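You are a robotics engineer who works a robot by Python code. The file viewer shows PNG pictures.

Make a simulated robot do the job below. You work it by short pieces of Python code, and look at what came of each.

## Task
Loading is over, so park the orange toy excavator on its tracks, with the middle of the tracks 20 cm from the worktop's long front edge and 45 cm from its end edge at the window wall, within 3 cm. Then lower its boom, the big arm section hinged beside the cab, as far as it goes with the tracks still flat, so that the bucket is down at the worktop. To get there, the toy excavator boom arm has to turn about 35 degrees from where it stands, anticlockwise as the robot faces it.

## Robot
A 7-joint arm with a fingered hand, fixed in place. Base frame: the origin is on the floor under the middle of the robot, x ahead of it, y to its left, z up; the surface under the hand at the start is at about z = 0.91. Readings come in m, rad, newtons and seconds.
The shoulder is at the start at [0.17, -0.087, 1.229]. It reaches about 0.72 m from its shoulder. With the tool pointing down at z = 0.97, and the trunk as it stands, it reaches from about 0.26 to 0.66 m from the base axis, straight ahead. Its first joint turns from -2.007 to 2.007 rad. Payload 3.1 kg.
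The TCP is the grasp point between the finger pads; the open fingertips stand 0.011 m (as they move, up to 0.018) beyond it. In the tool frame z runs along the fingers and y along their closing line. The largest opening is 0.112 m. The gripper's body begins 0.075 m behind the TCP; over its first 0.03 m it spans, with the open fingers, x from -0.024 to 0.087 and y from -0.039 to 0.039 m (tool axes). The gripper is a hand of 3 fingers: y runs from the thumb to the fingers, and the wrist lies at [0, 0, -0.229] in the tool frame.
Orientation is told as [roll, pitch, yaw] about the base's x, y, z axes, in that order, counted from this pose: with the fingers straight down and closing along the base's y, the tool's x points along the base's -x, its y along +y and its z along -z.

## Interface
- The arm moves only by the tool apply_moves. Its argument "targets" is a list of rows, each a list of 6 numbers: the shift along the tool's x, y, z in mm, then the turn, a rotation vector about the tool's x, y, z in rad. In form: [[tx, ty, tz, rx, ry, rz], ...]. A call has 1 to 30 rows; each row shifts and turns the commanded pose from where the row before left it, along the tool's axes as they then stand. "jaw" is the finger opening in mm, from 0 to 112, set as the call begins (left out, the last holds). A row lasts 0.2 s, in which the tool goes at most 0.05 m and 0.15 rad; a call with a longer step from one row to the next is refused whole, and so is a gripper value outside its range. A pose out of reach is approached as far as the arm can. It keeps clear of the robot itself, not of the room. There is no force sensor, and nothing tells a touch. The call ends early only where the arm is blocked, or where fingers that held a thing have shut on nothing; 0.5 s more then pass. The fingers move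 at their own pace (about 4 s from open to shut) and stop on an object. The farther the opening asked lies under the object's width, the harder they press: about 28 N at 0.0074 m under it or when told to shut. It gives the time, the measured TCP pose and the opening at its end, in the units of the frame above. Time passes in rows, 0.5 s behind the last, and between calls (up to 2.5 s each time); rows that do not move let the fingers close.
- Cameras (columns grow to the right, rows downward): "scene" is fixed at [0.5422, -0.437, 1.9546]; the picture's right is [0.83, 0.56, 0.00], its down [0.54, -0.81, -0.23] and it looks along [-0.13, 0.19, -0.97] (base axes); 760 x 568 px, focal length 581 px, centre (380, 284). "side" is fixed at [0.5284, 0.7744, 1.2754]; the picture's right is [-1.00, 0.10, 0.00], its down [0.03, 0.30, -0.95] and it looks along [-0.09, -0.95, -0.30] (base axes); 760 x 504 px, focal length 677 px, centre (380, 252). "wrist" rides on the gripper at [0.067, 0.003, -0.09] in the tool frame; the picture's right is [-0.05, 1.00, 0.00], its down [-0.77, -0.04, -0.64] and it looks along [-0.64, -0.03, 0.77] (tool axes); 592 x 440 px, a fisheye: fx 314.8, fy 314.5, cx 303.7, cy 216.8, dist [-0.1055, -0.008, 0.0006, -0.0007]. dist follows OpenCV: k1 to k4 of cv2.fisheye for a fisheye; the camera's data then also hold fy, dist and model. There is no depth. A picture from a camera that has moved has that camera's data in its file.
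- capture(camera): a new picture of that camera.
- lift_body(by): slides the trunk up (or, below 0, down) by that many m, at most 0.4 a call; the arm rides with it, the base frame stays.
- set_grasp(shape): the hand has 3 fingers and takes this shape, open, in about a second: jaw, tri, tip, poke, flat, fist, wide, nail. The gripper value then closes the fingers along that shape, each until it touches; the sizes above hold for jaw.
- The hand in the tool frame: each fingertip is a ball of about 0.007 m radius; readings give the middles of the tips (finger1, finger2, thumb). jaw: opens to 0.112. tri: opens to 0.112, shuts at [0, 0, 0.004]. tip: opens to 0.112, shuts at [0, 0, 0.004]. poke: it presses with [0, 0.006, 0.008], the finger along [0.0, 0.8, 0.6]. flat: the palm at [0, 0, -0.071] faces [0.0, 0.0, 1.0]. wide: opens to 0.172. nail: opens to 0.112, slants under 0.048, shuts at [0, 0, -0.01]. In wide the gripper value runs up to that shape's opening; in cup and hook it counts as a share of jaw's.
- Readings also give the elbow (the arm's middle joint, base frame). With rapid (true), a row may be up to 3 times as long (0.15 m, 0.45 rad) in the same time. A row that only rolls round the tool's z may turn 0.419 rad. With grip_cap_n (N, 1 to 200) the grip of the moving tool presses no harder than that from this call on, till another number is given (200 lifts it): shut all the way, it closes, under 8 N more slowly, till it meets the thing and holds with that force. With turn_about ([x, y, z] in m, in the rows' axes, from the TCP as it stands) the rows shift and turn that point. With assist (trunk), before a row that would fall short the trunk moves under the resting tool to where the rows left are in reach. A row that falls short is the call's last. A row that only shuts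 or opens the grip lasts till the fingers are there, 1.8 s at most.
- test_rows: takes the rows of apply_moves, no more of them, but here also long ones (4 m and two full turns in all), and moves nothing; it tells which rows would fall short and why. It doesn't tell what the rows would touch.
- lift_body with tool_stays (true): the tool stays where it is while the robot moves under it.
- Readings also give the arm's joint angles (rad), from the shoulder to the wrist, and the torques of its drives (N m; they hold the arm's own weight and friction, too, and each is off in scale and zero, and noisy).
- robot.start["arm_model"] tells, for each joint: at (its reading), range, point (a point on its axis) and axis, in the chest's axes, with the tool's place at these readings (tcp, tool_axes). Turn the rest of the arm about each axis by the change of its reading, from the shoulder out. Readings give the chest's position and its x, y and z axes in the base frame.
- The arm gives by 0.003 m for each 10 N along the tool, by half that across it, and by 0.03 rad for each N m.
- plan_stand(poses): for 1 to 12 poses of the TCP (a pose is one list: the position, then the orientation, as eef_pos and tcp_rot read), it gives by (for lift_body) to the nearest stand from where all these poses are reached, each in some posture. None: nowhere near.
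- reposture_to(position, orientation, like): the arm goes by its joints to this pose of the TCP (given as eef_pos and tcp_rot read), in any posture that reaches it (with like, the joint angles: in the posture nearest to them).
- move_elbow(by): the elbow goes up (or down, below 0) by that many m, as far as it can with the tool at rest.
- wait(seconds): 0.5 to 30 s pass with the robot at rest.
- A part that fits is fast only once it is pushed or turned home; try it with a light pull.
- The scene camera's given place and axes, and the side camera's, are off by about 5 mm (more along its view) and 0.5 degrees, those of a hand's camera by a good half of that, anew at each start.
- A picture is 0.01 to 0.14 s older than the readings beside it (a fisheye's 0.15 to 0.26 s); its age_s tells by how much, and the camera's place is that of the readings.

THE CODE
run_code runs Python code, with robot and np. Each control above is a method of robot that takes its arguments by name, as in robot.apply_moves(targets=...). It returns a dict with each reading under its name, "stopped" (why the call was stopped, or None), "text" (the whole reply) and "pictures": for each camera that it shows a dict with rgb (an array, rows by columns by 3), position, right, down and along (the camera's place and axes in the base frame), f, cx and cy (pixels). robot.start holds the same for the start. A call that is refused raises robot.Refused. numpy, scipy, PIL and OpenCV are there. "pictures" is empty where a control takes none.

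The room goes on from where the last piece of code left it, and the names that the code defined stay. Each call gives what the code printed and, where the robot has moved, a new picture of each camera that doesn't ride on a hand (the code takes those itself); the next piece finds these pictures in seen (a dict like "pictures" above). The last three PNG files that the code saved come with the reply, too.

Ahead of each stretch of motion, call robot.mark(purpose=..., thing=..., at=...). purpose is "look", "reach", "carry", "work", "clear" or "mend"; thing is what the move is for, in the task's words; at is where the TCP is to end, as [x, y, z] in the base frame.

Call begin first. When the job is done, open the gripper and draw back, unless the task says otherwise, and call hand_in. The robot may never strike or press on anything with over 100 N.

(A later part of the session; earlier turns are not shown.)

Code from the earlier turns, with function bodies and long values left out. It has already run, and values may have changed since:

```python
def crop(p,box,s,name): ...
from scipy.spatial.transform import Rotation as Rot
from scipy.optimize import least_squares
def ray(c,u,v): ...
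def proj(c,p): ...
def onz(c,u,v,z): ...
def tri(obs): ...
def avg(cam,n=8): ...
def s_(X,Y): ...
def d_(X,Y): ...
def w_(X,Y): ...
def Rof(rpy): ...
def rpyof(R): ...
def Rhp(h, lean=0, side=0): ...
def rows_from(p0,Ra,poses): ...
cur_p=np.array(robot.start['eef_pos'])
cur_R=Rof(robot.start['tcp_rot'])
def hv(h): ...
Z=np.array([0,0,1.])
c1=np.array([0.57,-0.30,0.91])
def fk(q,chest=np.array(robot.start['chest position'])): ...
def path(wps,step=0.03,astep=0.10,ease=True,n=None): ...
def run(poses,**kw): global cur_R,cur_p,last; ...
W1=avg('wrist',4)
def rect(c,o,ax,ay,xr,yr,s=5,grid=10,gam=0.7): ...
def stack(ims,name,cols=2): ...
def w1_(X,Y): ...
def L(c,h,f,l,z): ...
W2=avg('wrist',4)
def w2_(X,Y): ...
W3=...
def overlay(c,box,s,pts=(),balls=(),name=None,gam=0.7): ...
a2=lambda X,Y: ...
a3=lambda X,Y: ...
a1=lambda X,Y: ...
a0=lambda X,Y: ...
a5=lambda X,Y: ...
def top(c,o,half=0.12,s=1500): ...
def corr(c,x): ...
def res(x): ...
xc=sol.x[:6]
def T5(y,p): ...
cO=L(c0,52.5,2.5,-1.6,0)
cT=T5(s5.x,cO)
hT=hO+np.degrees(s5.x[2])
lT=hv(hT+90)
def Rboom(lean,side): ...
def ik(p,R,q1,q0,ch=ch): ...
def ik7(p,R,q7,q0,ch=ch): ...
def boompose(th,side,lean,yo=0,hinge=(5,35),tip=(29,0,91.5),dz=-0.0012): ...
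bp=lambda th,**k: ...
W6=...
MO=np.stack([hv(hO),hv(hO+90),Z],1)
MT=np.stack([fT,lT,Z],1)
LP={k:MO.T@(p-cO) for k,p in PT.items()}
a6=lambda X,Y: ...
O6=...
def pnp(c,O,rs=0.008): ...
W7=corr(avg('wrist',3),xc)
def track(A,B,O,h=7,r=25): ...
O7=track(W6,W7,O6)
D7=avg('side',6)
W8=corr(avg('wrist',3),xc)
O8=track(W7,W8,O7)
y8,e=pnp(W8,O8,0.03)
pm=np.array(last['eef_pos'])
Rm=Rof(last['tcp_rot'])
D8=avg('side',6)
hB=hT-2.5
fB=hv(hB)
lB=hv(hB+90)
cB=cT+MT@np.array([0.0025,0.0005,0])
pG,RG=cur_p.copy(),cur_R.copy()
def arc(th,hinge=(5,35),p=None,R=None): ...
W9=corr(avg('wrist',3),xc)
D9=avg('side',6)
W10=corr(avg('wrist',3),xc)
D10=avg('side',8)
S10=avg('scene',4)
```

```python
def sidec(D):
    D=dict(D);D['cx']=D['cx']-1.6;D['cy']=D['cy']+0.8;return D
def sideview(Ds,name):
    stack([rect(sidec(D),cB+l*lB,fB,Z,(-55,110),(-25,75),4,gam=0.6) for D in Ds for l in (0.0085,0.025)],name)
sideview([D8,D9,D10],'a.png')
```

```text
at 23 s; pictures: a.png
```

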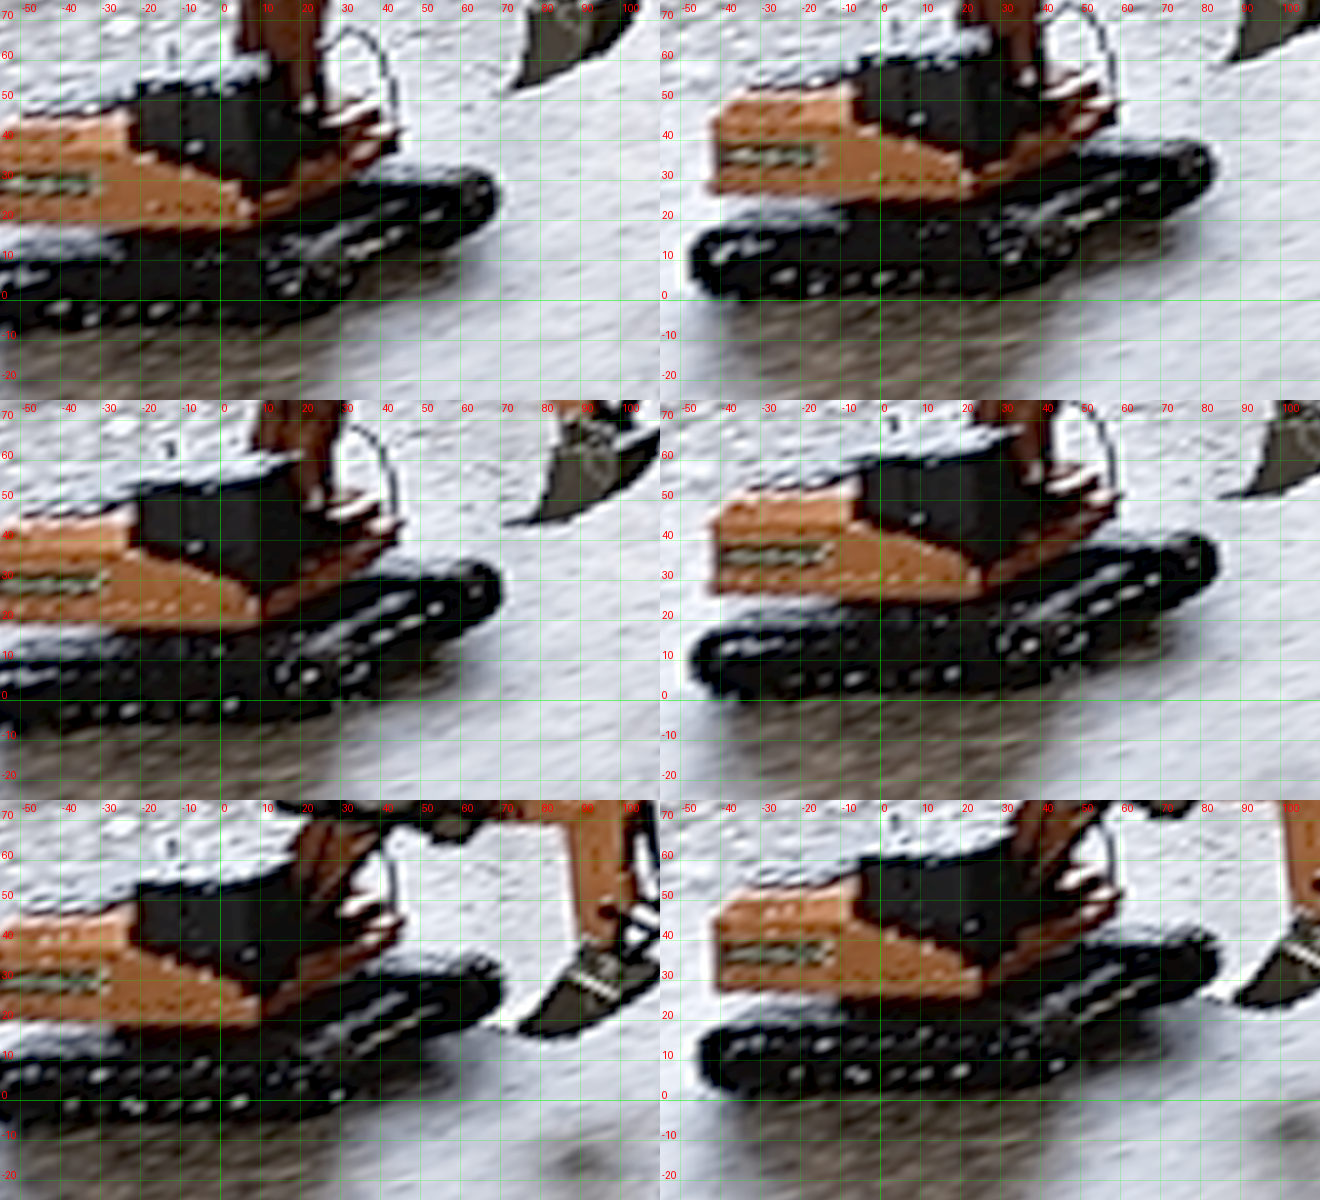

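```python
p30,R30=cur_p.copy(),cur_R.copy()
def arc2(th):
    p,R=arc(th-30,(3.5,36.5),p30,R30);return p-0.0006*Z*min(1,(th-30)/5),R
robot.mark(purpose='work',thing='toy excavator boom',at=[float(x) for x in arc2(40)[0]])
run([arc2(t) for t in (31,32.5,34.2,35.8,37)])
W11=corr(avg('wrist',3),xc)
overlay(W11,(120,0,480,330),3,name='a.png')
D11=avg('side',8);crop(D11,(220,190,330,290),9,'b.png')
sideview([D8,D10,D11],'c.png')
```

```text
t: 23.9
eef_pos: [0.6129, -0.2599, 0.979]
tcp_rot: [-0.14, 0.221, 0.782]
opening: 0.0056
shape: jaw
fingertips: [[0.0101, 0.0096, 0.0042], [-0.0099, 0.0092, 0.0036], [-0.0003, -0.0078, 0.0024]]
joint angles: [0.593, -0.325, 1.438, 0.469, -0.276, 1.23, -2.546]
joint torques: [0.27, 0.14, -10.38, -3.18, -0.3, -0.02, 0.07]
elbow: [0.4049, -0.1426, 1.2453]
joints allow a turn about the tool's z of: [5.585, -0.349]
trunk travel left (down, up): [-0.826, 0.164]
chest position: [0.0021, -0.0002, 1.248]
chest axes: [[1.0, 0.0, -0.0023], [0.0, 1.0, 0.0001], [0.0023, -0.0001, 1.0]]
stopped None err mm [-0.2405 -1.1613  1.3946] rot [0.0001 0.0025 0.003 ]
at 24 s; pictures: scene, side, a.png, b.png, c.png
```

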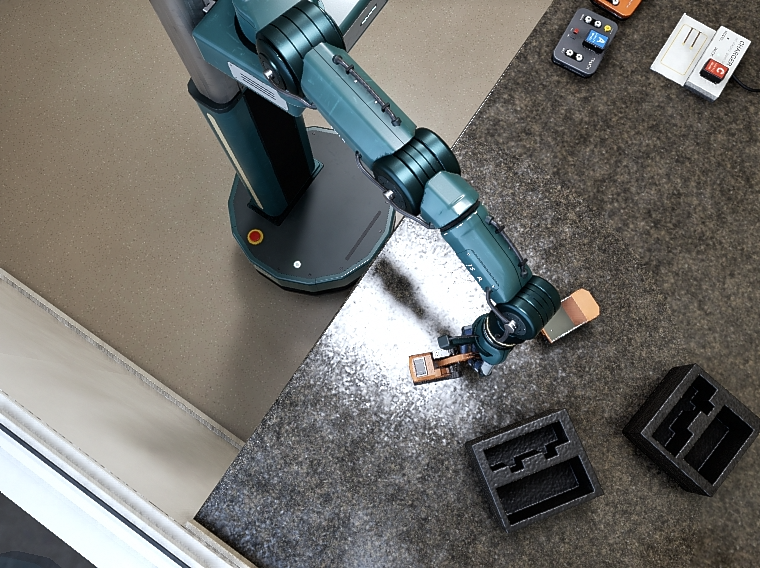

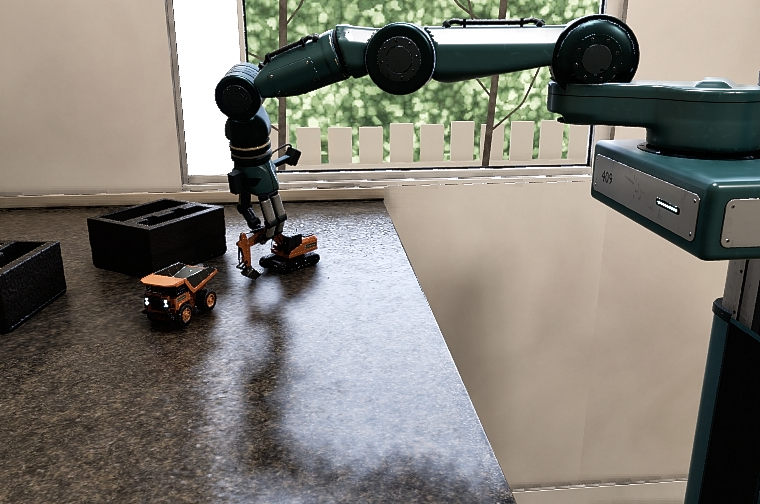

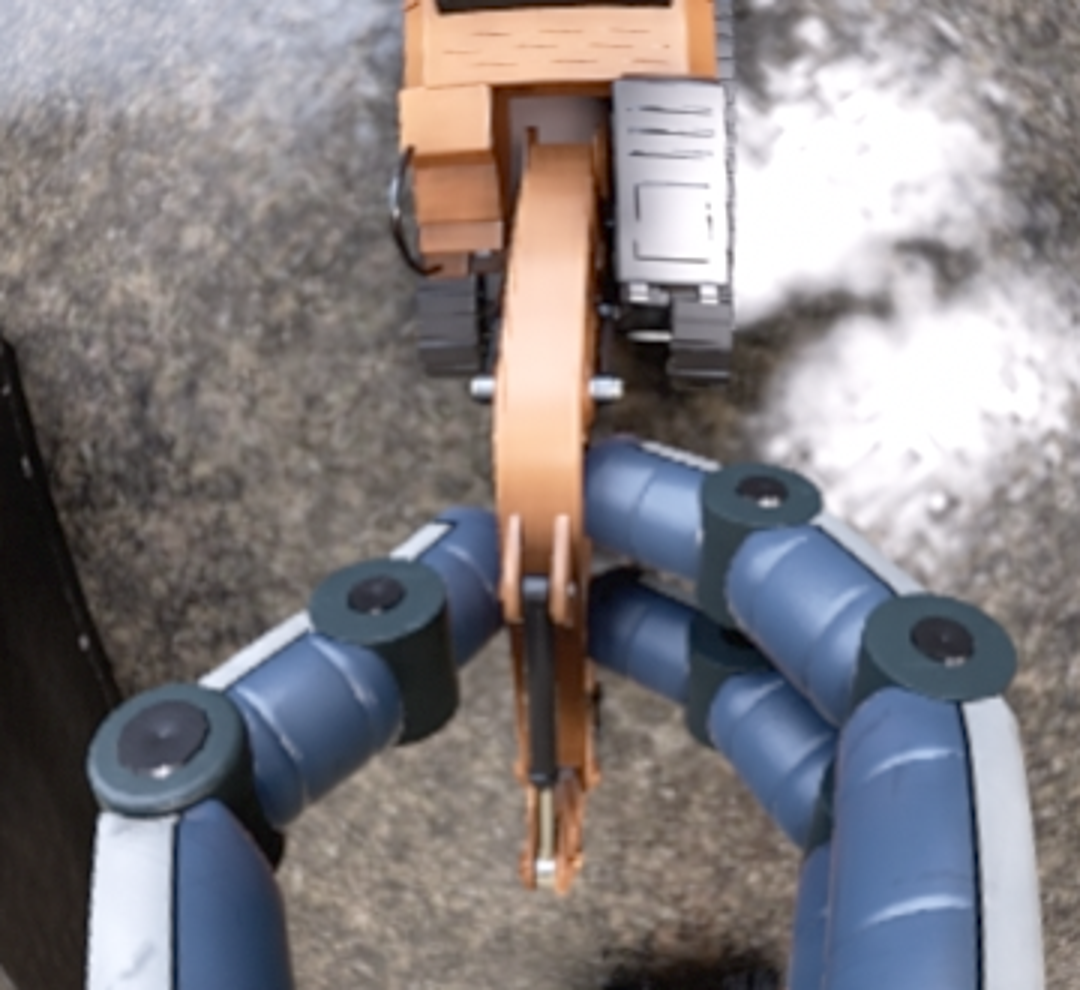

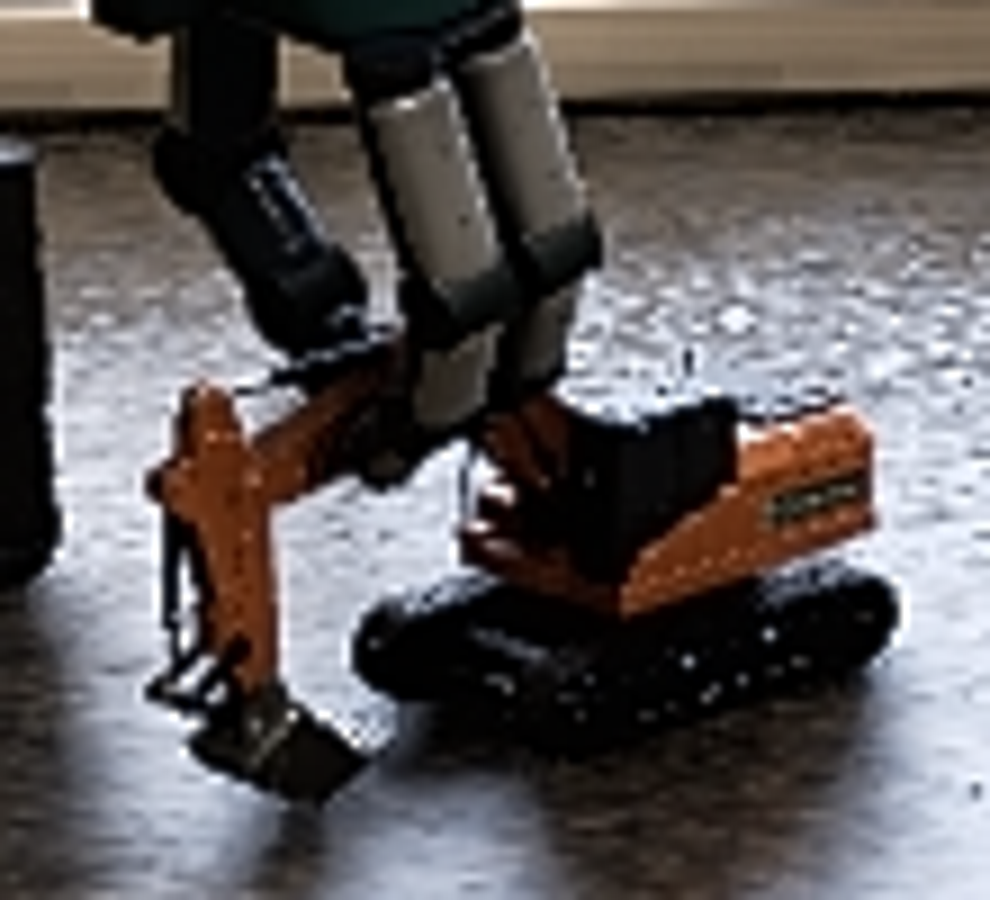

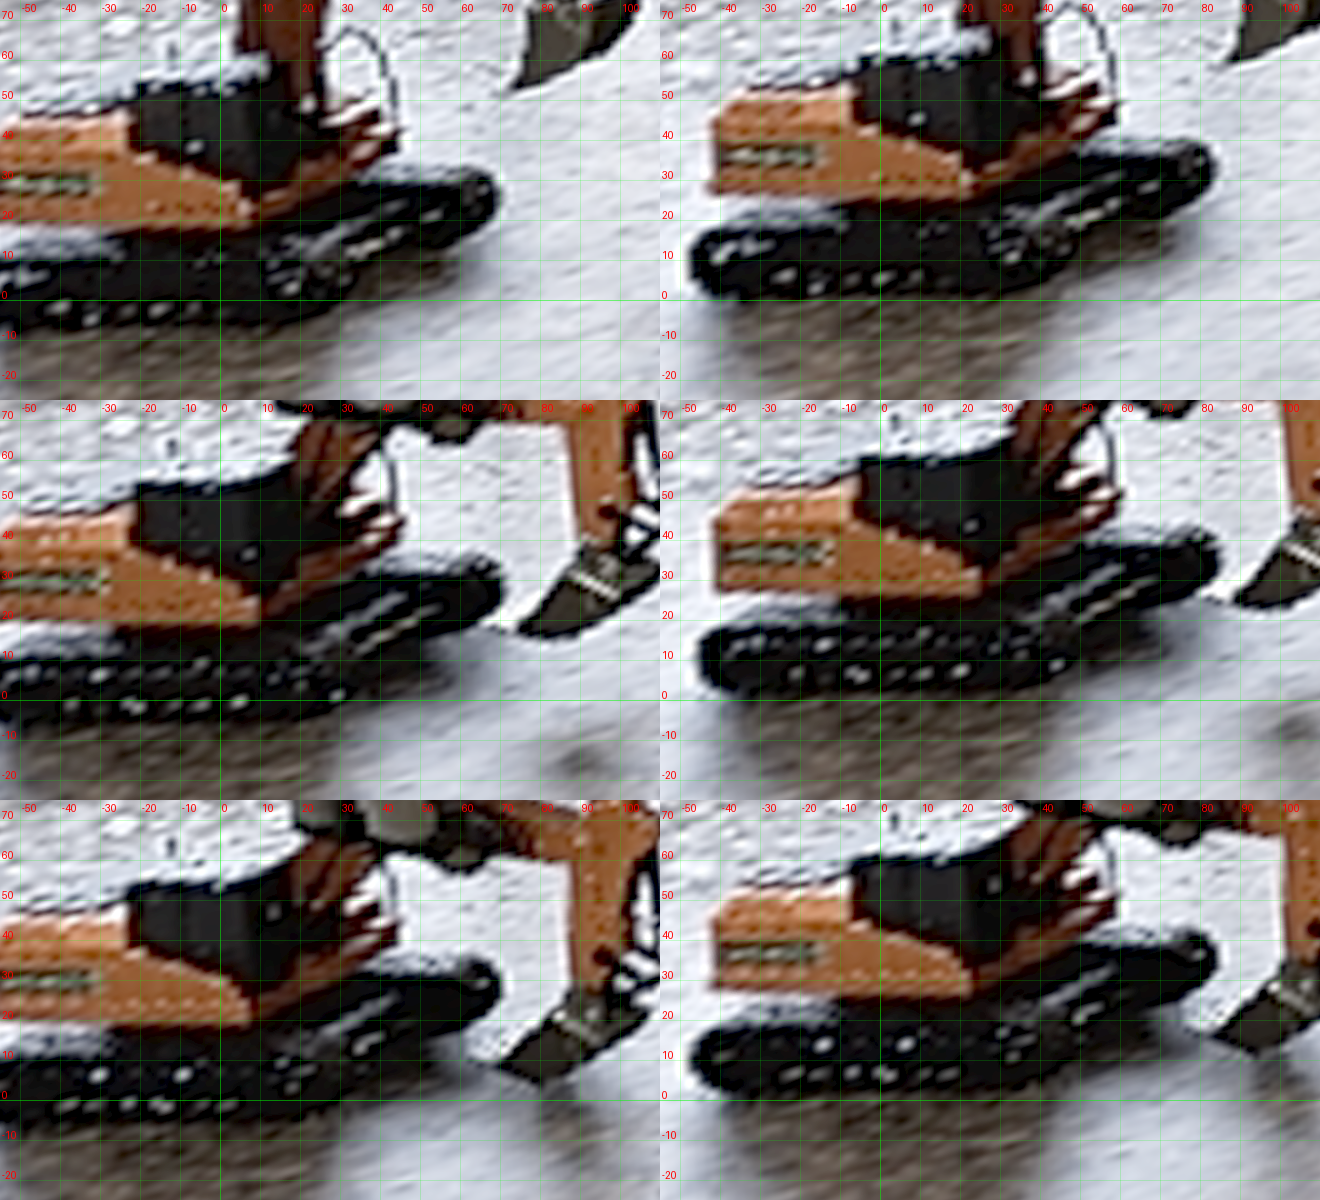

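```python
run([(arc2(t)[0]-d*Z,arc2(t)[1]) for t,d in ((37.8,0.0003),(38.5,0.0005),(39,0.0007))])
W12=corr(avg('wrist',3),xc)
overlay(W12,(120,0,480,330),3,name='a.png')
D12=avg('side',8);crop(D12,(220,190,330,290),9,'b.png')
sideview([D7,D11,D12],'c.png')
OB={'foot':a6(560,147),'kneeL':a6(610,388),'kneeR':a6(483,388),'lug':a6(538,580),'rodend':a6(545,871),'stickpin':a6(592,775),'lampR':a6(638,312),'hoodFL':a6(672,14)}
for W in (W9,W11,W12):
    o=track(W10,W,OB,r=10);print({k:np.round(np.subtract(o[k],OB[k]),1) for k in o})
```

```text
t: 25.1
eef_pos: [0.6134, -0.2587, 0.9783]
tcp_rot: [-0.139, 0.254, 0.784]
opening: 0.0053
shape: jaw
fingertips: [[0.0103, 0.0099, 0.0038], [-0.0104, 0.0084, 0.0033], [-0.0003, -0.0078, 0.0024]]
joint angles: [0.487, -0.202, 1.482, 0.394, -0.3, 1.274, -2.566]
joint torques: [0.21, 0.0, -9.23, -2.55, -0.01, 0.17, 0.01]
elbow: [0.4114, -0.1329, 1.2345]
joints allow a turn about the tool's z of: [5.585, -0.349]
trunk travel left (down, up): [-0.826, 0.164]
chest position: [0.0017, -0.0003, 1.248]
chest axes: [[1.0, 0.0, -0.002], [0.0, 1.0, 0.0001], [0.002, -0.0001, 1.0]]
stopped None err mm [-0.4957 -0.7247  3.2846] rot [0.0024 0.0022 0.0047]
{'foot': array([2., 0.]), 'kneeL': array([0.3, 0.3]), 'kneeR': array([0.3, 0.3]), 'lug': array([-0.3,  0.3]), 'rodend': array([-1. ,  1.7])}
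{'foot': array([-0.7,  0.7]), 'kneeL': array([-0.3,  0. ]), 'kneeR': array([-1.,  0.]), 'lug': array([-0.3,  0. ]), 'rodend': array([ 0. , -0.3]), 'hoodFL': array([-1. , -1.3])}
{'foot': array([-2. ,  0.3]), 'kneeL': array([-1.3, -0.3]), 'kneeR': array([-1.7,  0. ]), 'lug': array([-1.3, -0.3]), 'rodend': array([-0.3,  0. ]), 'hoodFL': array([-2.3, -1.3])}
at 25 s; pictures: scene, side, a.png, b.png, c.png
```

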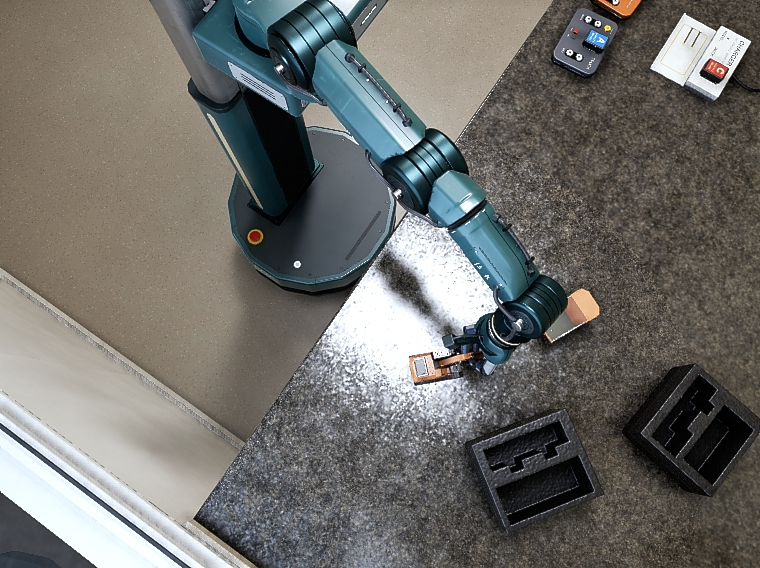

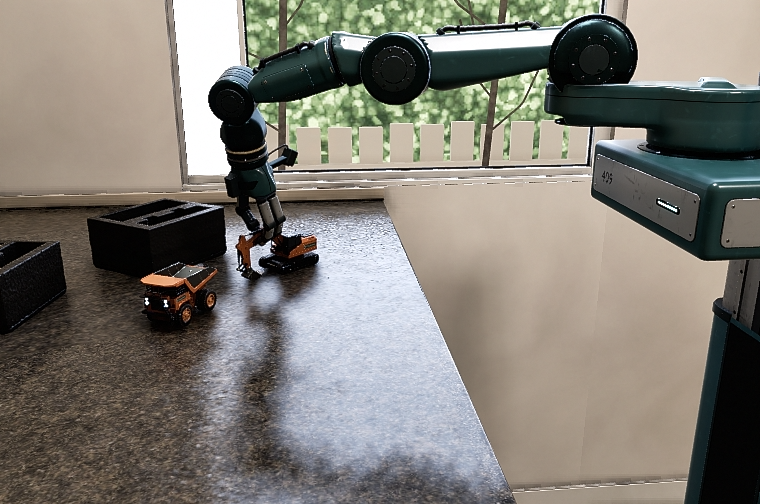

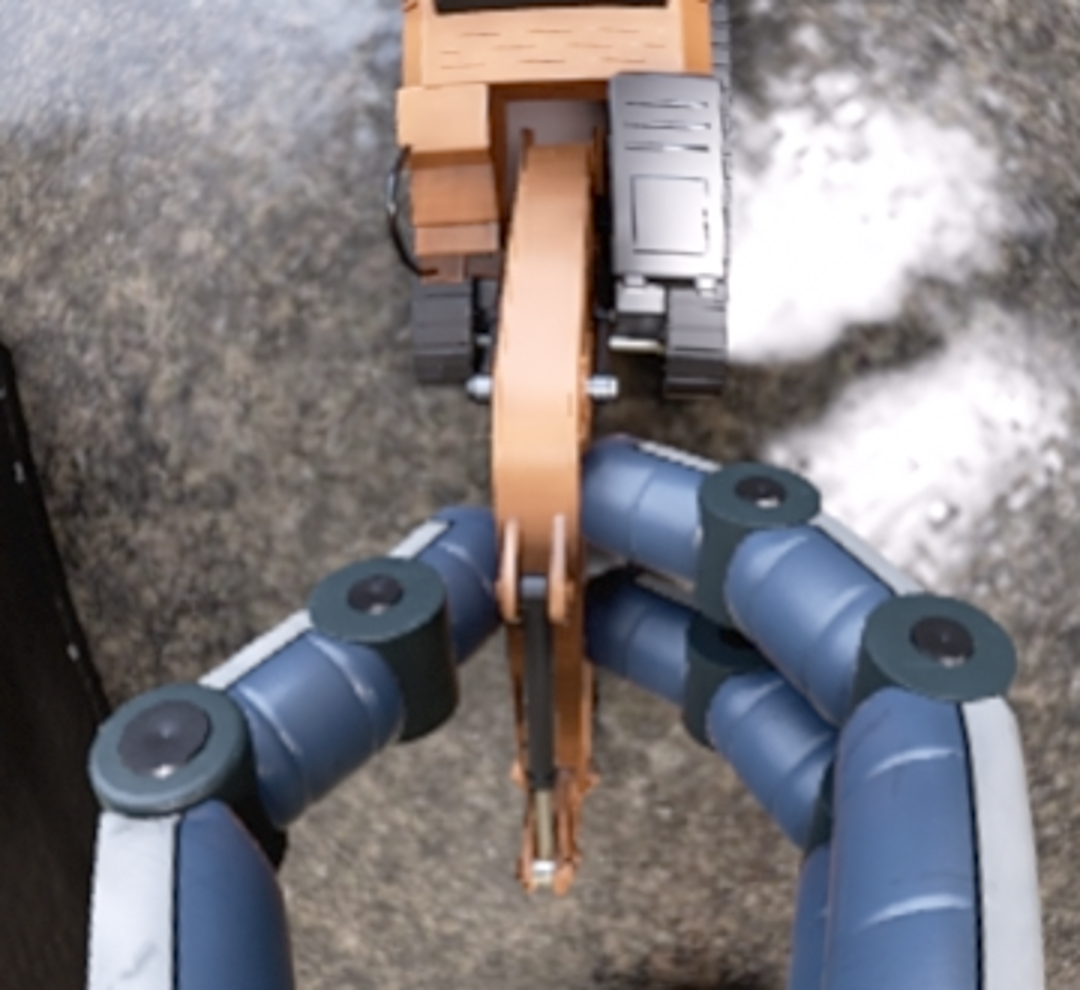

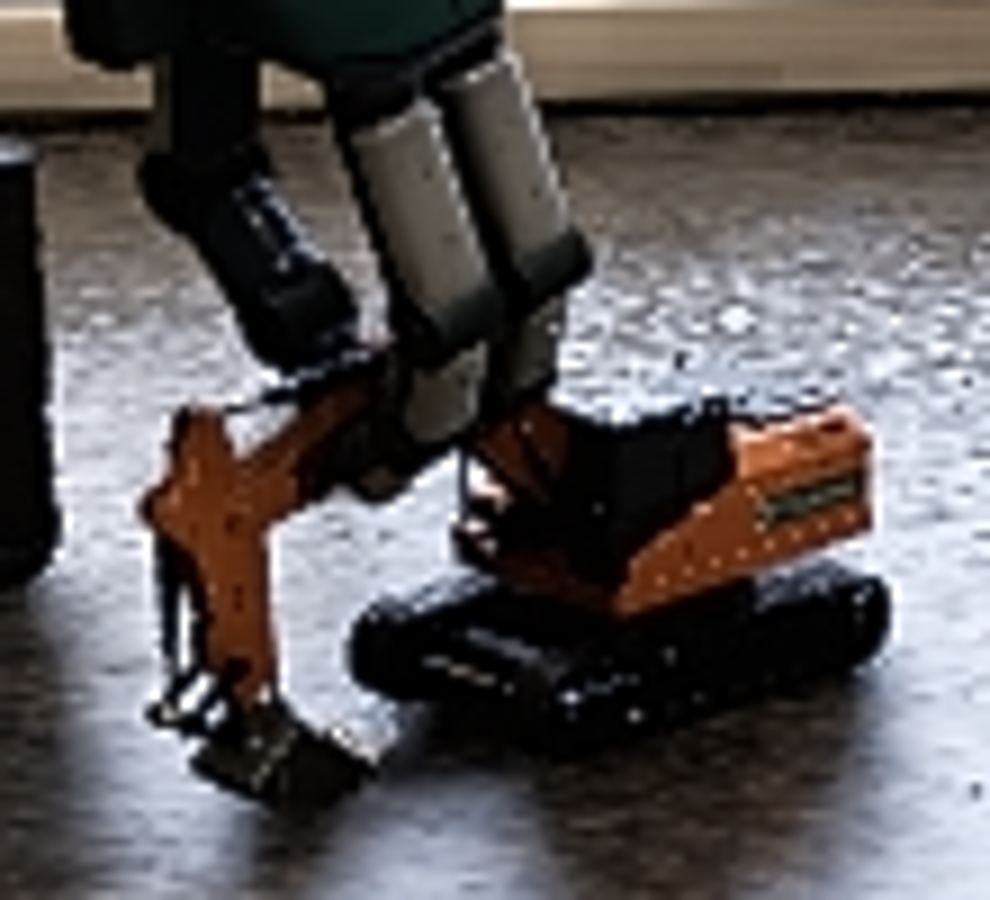

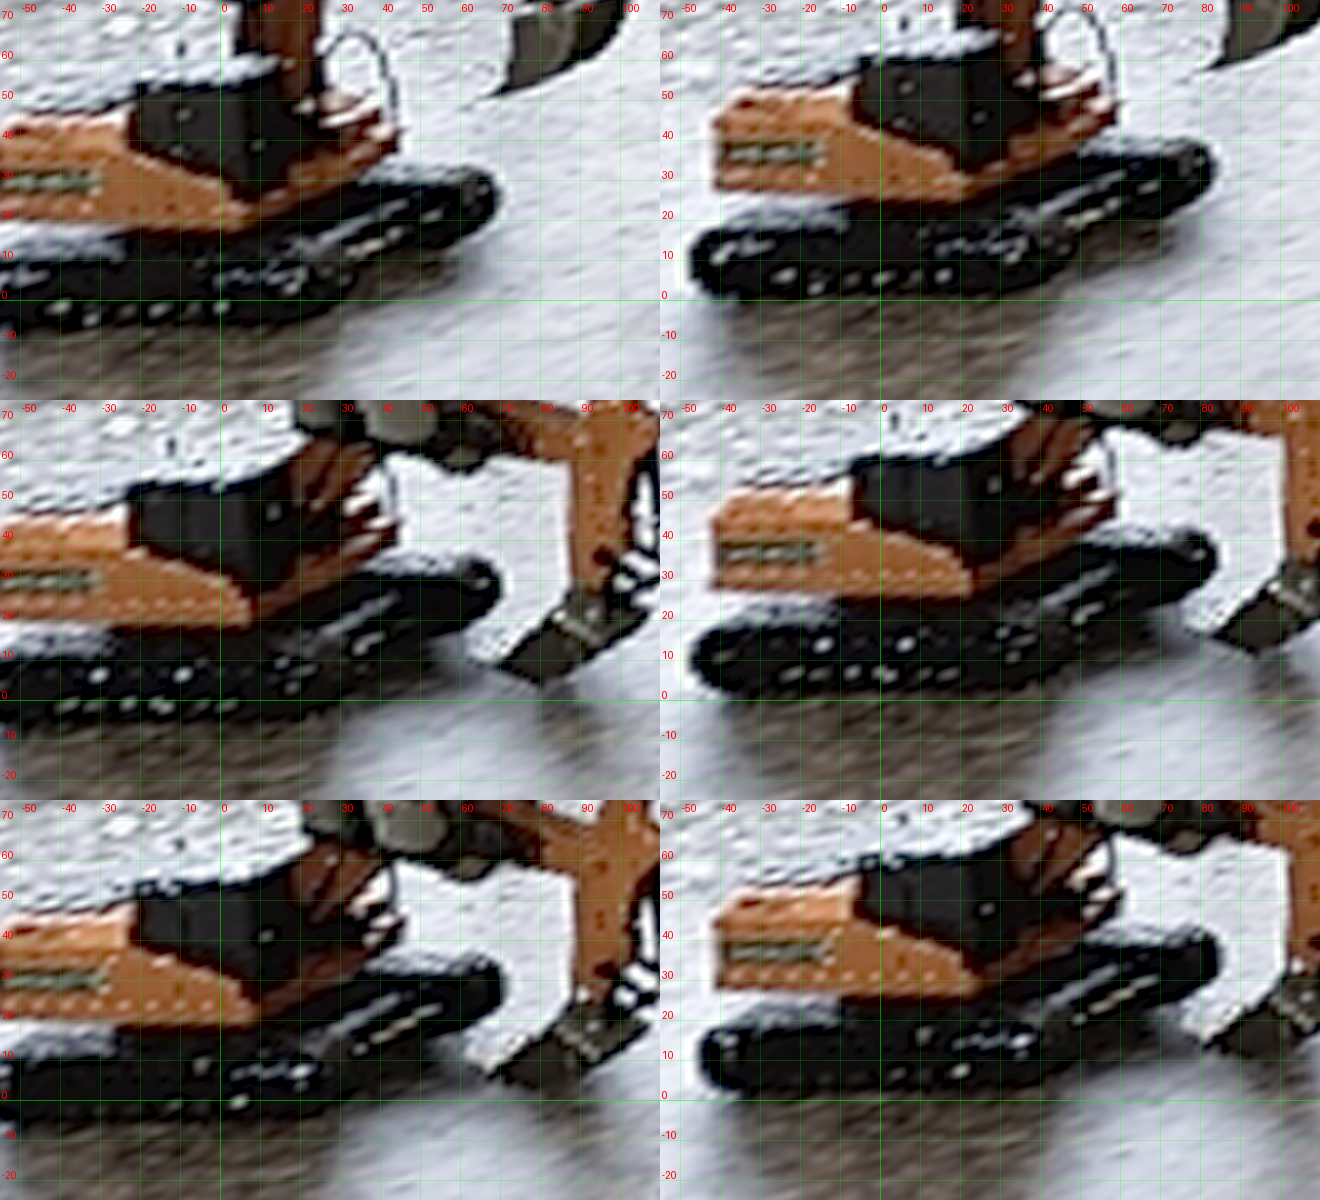

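```python
robot.mark(purpose='clear',thing='toy excavator boom',at=[float(x) for x in cur_p])
run([(cur_p,cur_R)],jaw=45)
W13=corr(avg('wrist',3),xc)
overlay(W13,(120,0,480,330),3,name='a.png')
D13=avg('side',8);crop(D13,(220,190,330,290),9,'b.png')
sideview([D7,D12,D13],'c.png')
```

```text
t: 26.5
eef_pos: [0.6139, -0.2593, 0.9768]
tcp_rot: [-0.138, 0.254, 0.781]
opening: 0.0441
shape: jaw
fingertips: [[0.0103, 0.0288, 0.0048], [-0.0101, 0.0289, 0.0034], [-0.0002, -0.0302, 0.004]]
joint angles: [0.489, -0.202, 1.484, 0.394, -0.3, 1.274, -2.566]
joint torques: [0.01, -0.06, -10.38, -3.19, -0.23, 0.01, 0.03]
elbow: [0.4138, -0.1313, 1.2345]
joints allow a turn about the tool's z of: [5.585, -0.349]
trunk travel left (down, up): [-0.826, 0.164]
chest position: [0.0019, -0.0003, 1.248]
chest axes: [[1.0, 0.0, -0.0022], [0.0, 1.0, 0.0002], [0.0022, -0.0002, 1.0]]
stopped None err mm [ 0.0043 -1.3247  1.7846] rot [0.0031 0.0028 0.0015]
at 27 s; pictures: scene, side, a.png, b.png, c.png
```

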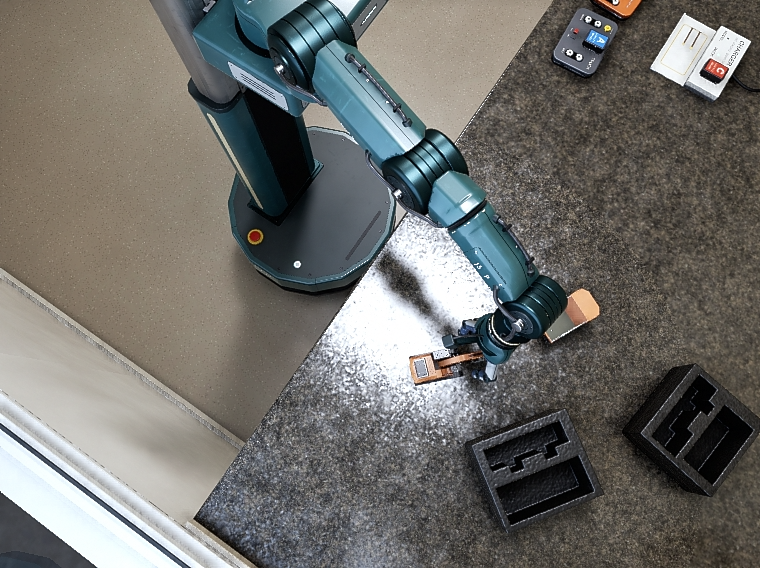

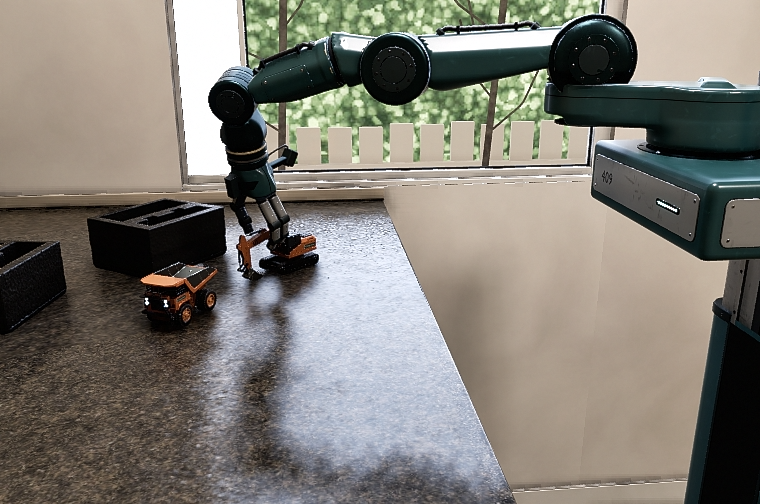

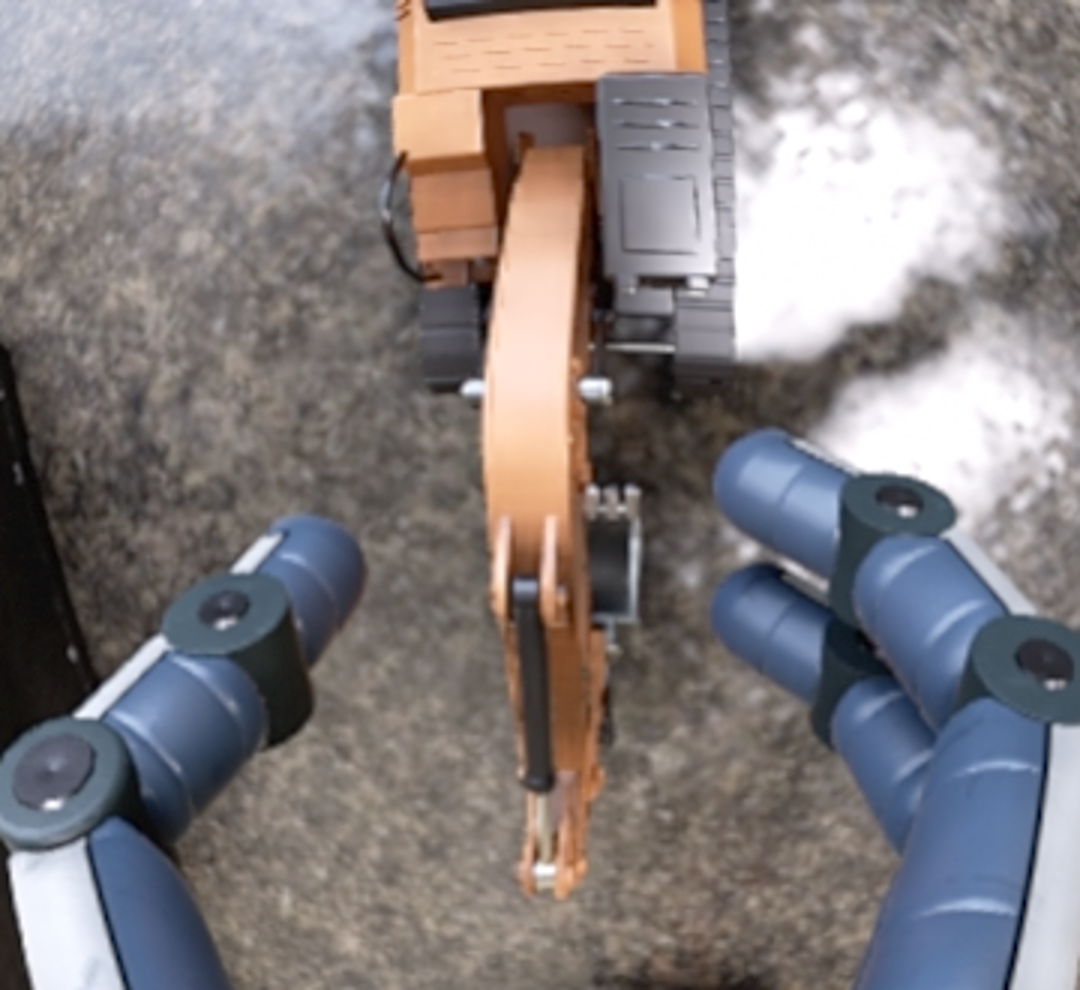

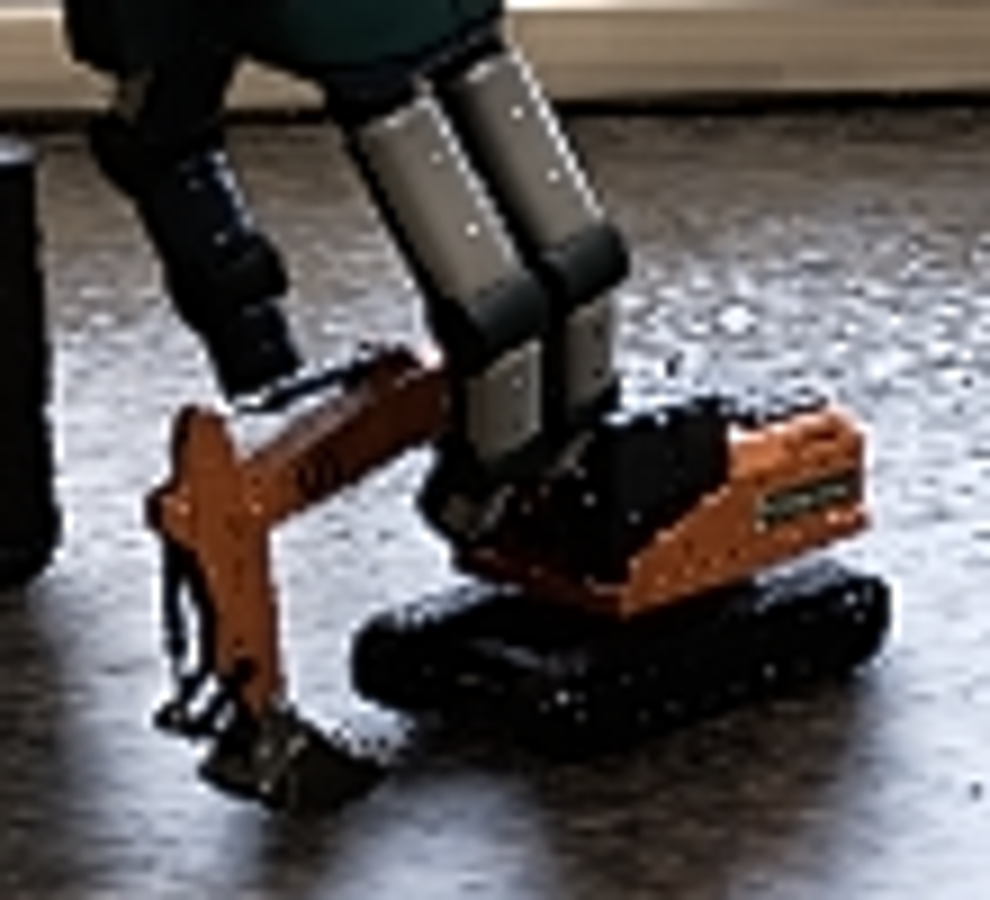

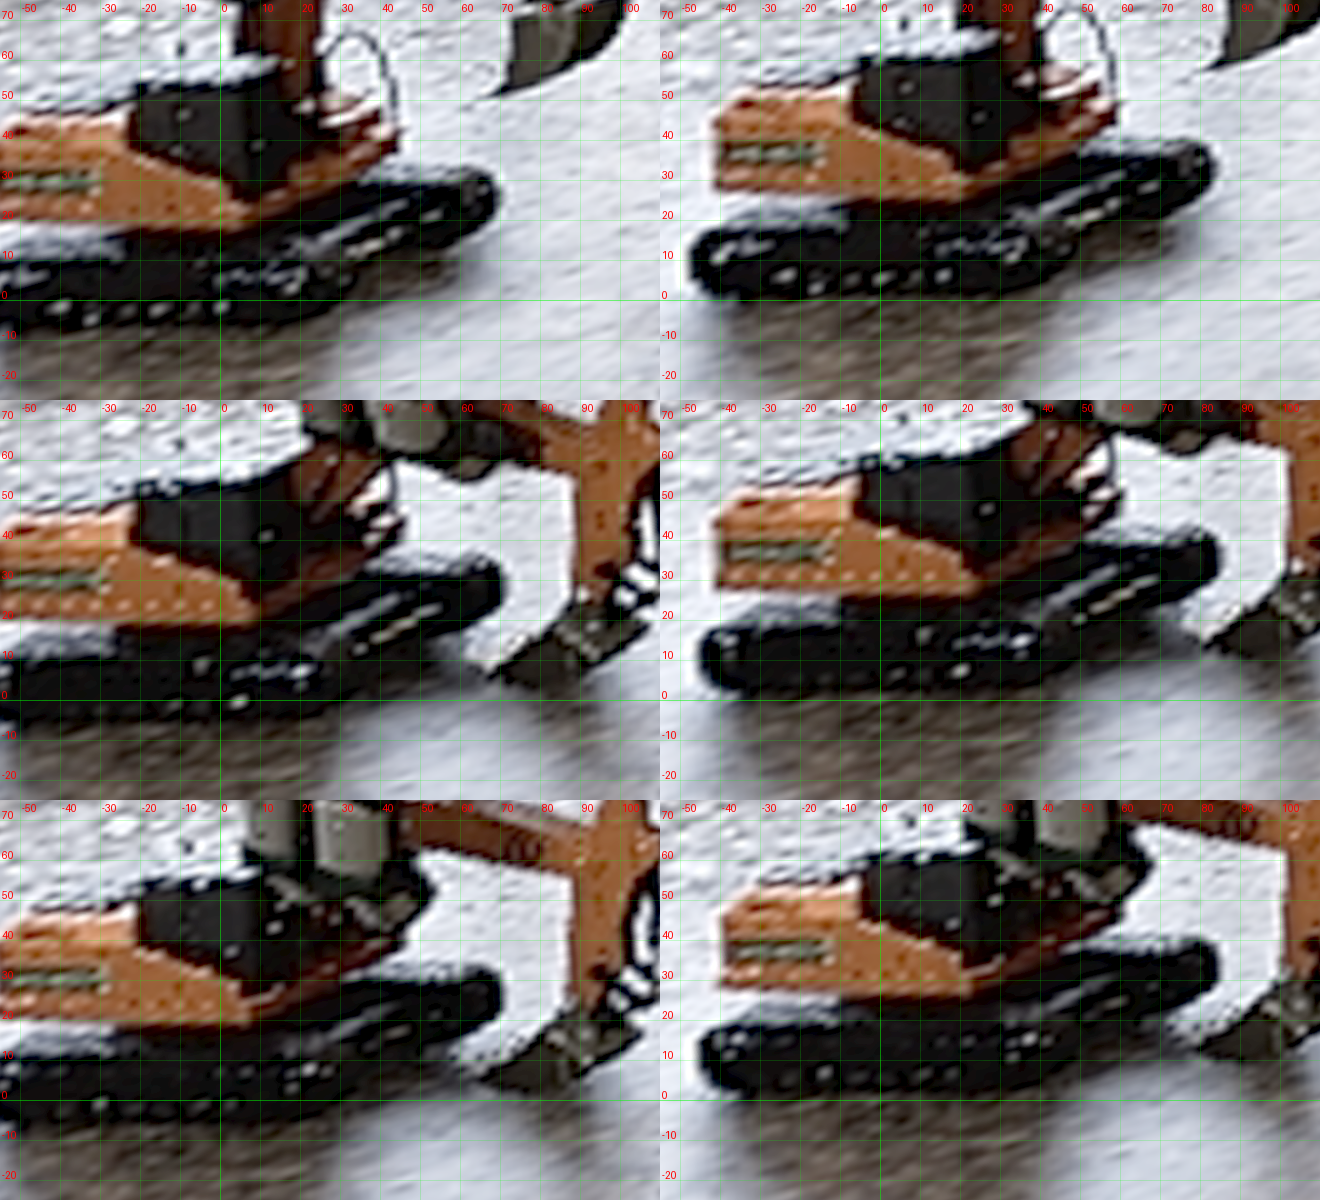

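```python
# more body points, triangulated from earlier pictures of the resting toy
def asO(W,y):   # camera expressed in the toy's first place
    Q=MO@Rot.from_rotvec(y[3:]).as_matrix().T@MT.T;c=dict(W)
    c['position']=cO+Q@(W['position']-cT-MT@y[:3])
    for k in('right','down','along'):c[k]=Q@W[k]
    return c
y6,_=pnp(W6,O6);C6=asO(W6,y6);C2=corr(W2,xc);C3=corr(W3,xc);C1=corr(W1,xc)
ex={'boxFR':[(C2,*a2(160,476)[1:]),(C3,*a3(122,631)[1:]),(C6,*a6(411,215))],
'boxFL':[(C2,*a2(253,472)[1:]),(C3,*a3(243,626)[1:]),(C6,*a6(496,211))],
'lampL':[(C2,*a2(484,635)[1:]),(C3,*a3(526,831)[1:]),(C6,*a6(705,364))]}
for k,o in ex.items():
    p,e=tri(o);LP[k]=MO.T@(p-cO);print(k,LP[k]*1000,e)
Ob={'hoodFL':a6(656,6),'hoodFR':a6(427,20),'lampR':a6(627,287),'lampL':a6(698,283),'boxFR':a6(406,161),'boxFL':a6(482,155)}
Oa={'kneeL':a6(611,388),'kneeR':a6(461,389),'rodend':a6(544,875),'toothL':a6(638,487),'stickpin':a6(602,780)}
def model(y,p,boom):
    H=np.array([0.004,0,0.036])+np.array([y[7],0,y[8]])
    if boom:p=H+Rot.from_euler('y',y[6]).as_matrix()@(p-H)
    return cT+MT@(y[:3]+Rot.from_rotvec(y[3:6]).as_matrix()@p)
s=least_squares(lambda y:np.concatenate([proj(W13,model(y,LP[k],0))-Ob[k] for k in Ob]+[proj(W13,model(y,LP[k],1))-Oa[k] for k in Oa]+[y[7:]/0.002]),np.r_[np.zeros(6),0.68,0,0],x_scale=0.001)
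print(s.x[:3]*1000,np.degrees(s.x[3:7]),s.x[7:],s.fun.std())
print('centre',model(s.x,np.zeros(3),0),'bucket',[model(s.x,np.array([f,0,z])/1000,1)[2] for f,z in [(69,50),(78,53),(85,58),(89,64)]])
```

```text
boxFR [  1.7434 -21.2873  47.1575] [0.0004, 0.0004, 0.0001]
boxFL [ 3.566  -9.5114 45.6405] [0.0004, 0.0004, 0.0001]
lampL [21.8824 18.5523 60.0458] [0.0002, 0.0002, 0.0002]
[ 2.0702 -1.7738 -2.2638] [ 0.2977  0.8125 -1.1834 38.1107] [0.0026 0.0023] 1.1106356850300332
centre [ 0.5747 -0.3015  0.9077] bucket [np.float64(0.9158548713686808), np.float64(0.9125339153936963), np.float64(0.9120254730068016), np.float64(0.9141799084734717)]
at 27 s; pictures: none, as the robot has not moved
```

```python
end=np.array([0.535,-0.195,1.11])
pp=path([(cur_p+0.05*Z+0.009*lB,Rhp(45,10,9)),(end,Rhp(38,0,0))],step=0.025)
t=robot.test_rows(targets=rows_from(cur_p,cur_R,pp))['text'];print(t)
if t.startswith('every'):
    robot.mark(purpose='clear',thing='orange toy excavator',at=[float(x) for x in end])
    run(pp,jaw=90)
    W14=corr(avg('wrist',3),xc);crop(W14,(0,0,592,440),2,'a.png')
    D14=avg('side',8);crop(D14,(225,210,330,290),10,'b.png')
    S14=avg('scene',6)
    rect(S14,c1+0.012*Z,hv(45),hv(135),(-70,120),(-60,60),6).save('c.png')
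```

```text
every row is in reach
fingertips at the last pose, as now bent (base frame): [[0.509, -0.179, 1.107], [0.524, -0.167, 1.108], [0.553, -0.219, 1.108]]
t: 28.8
eef_pos: [0.5346, -0.1957, 1.1117]
tcp_rot: [-0.003, 0.003, 0.664]
opening: 0.0894
shape: jaw
fingertips: [[0.0104, 0.0513, 0.0052], [-0.01, 0.0507, 0.005], [0.0007, -0.0524, 0.0042]]
joint angles: [1.208, -1.058, 0.869, 1.002, -0.003, 1.271, -2.382]
joint torques: [-0.11, 0.18, -9.08, -3.12, 0.03, 0.07, -0.02]
elbow: [0.3088, -0.1622, 1.376]
joints allow a turn about the tool's z of: [5.411, -0.524]
trunk travel left (down, up): [-0.826, 0.164]
chest position: [0.0009, -0.0004, 1.249]
chest axes: [[1.0, 0.0, -0.0011], [0.0, 1.0, 0.0005], [0.0011, -0.0005, 1.0]]
stopped None err mm [-0.4 -0.7  1.7] rot [-0.0042  0.0005  0.0008]
at 29 s; pictures: scene, side, a.png, b.png, c.png
```

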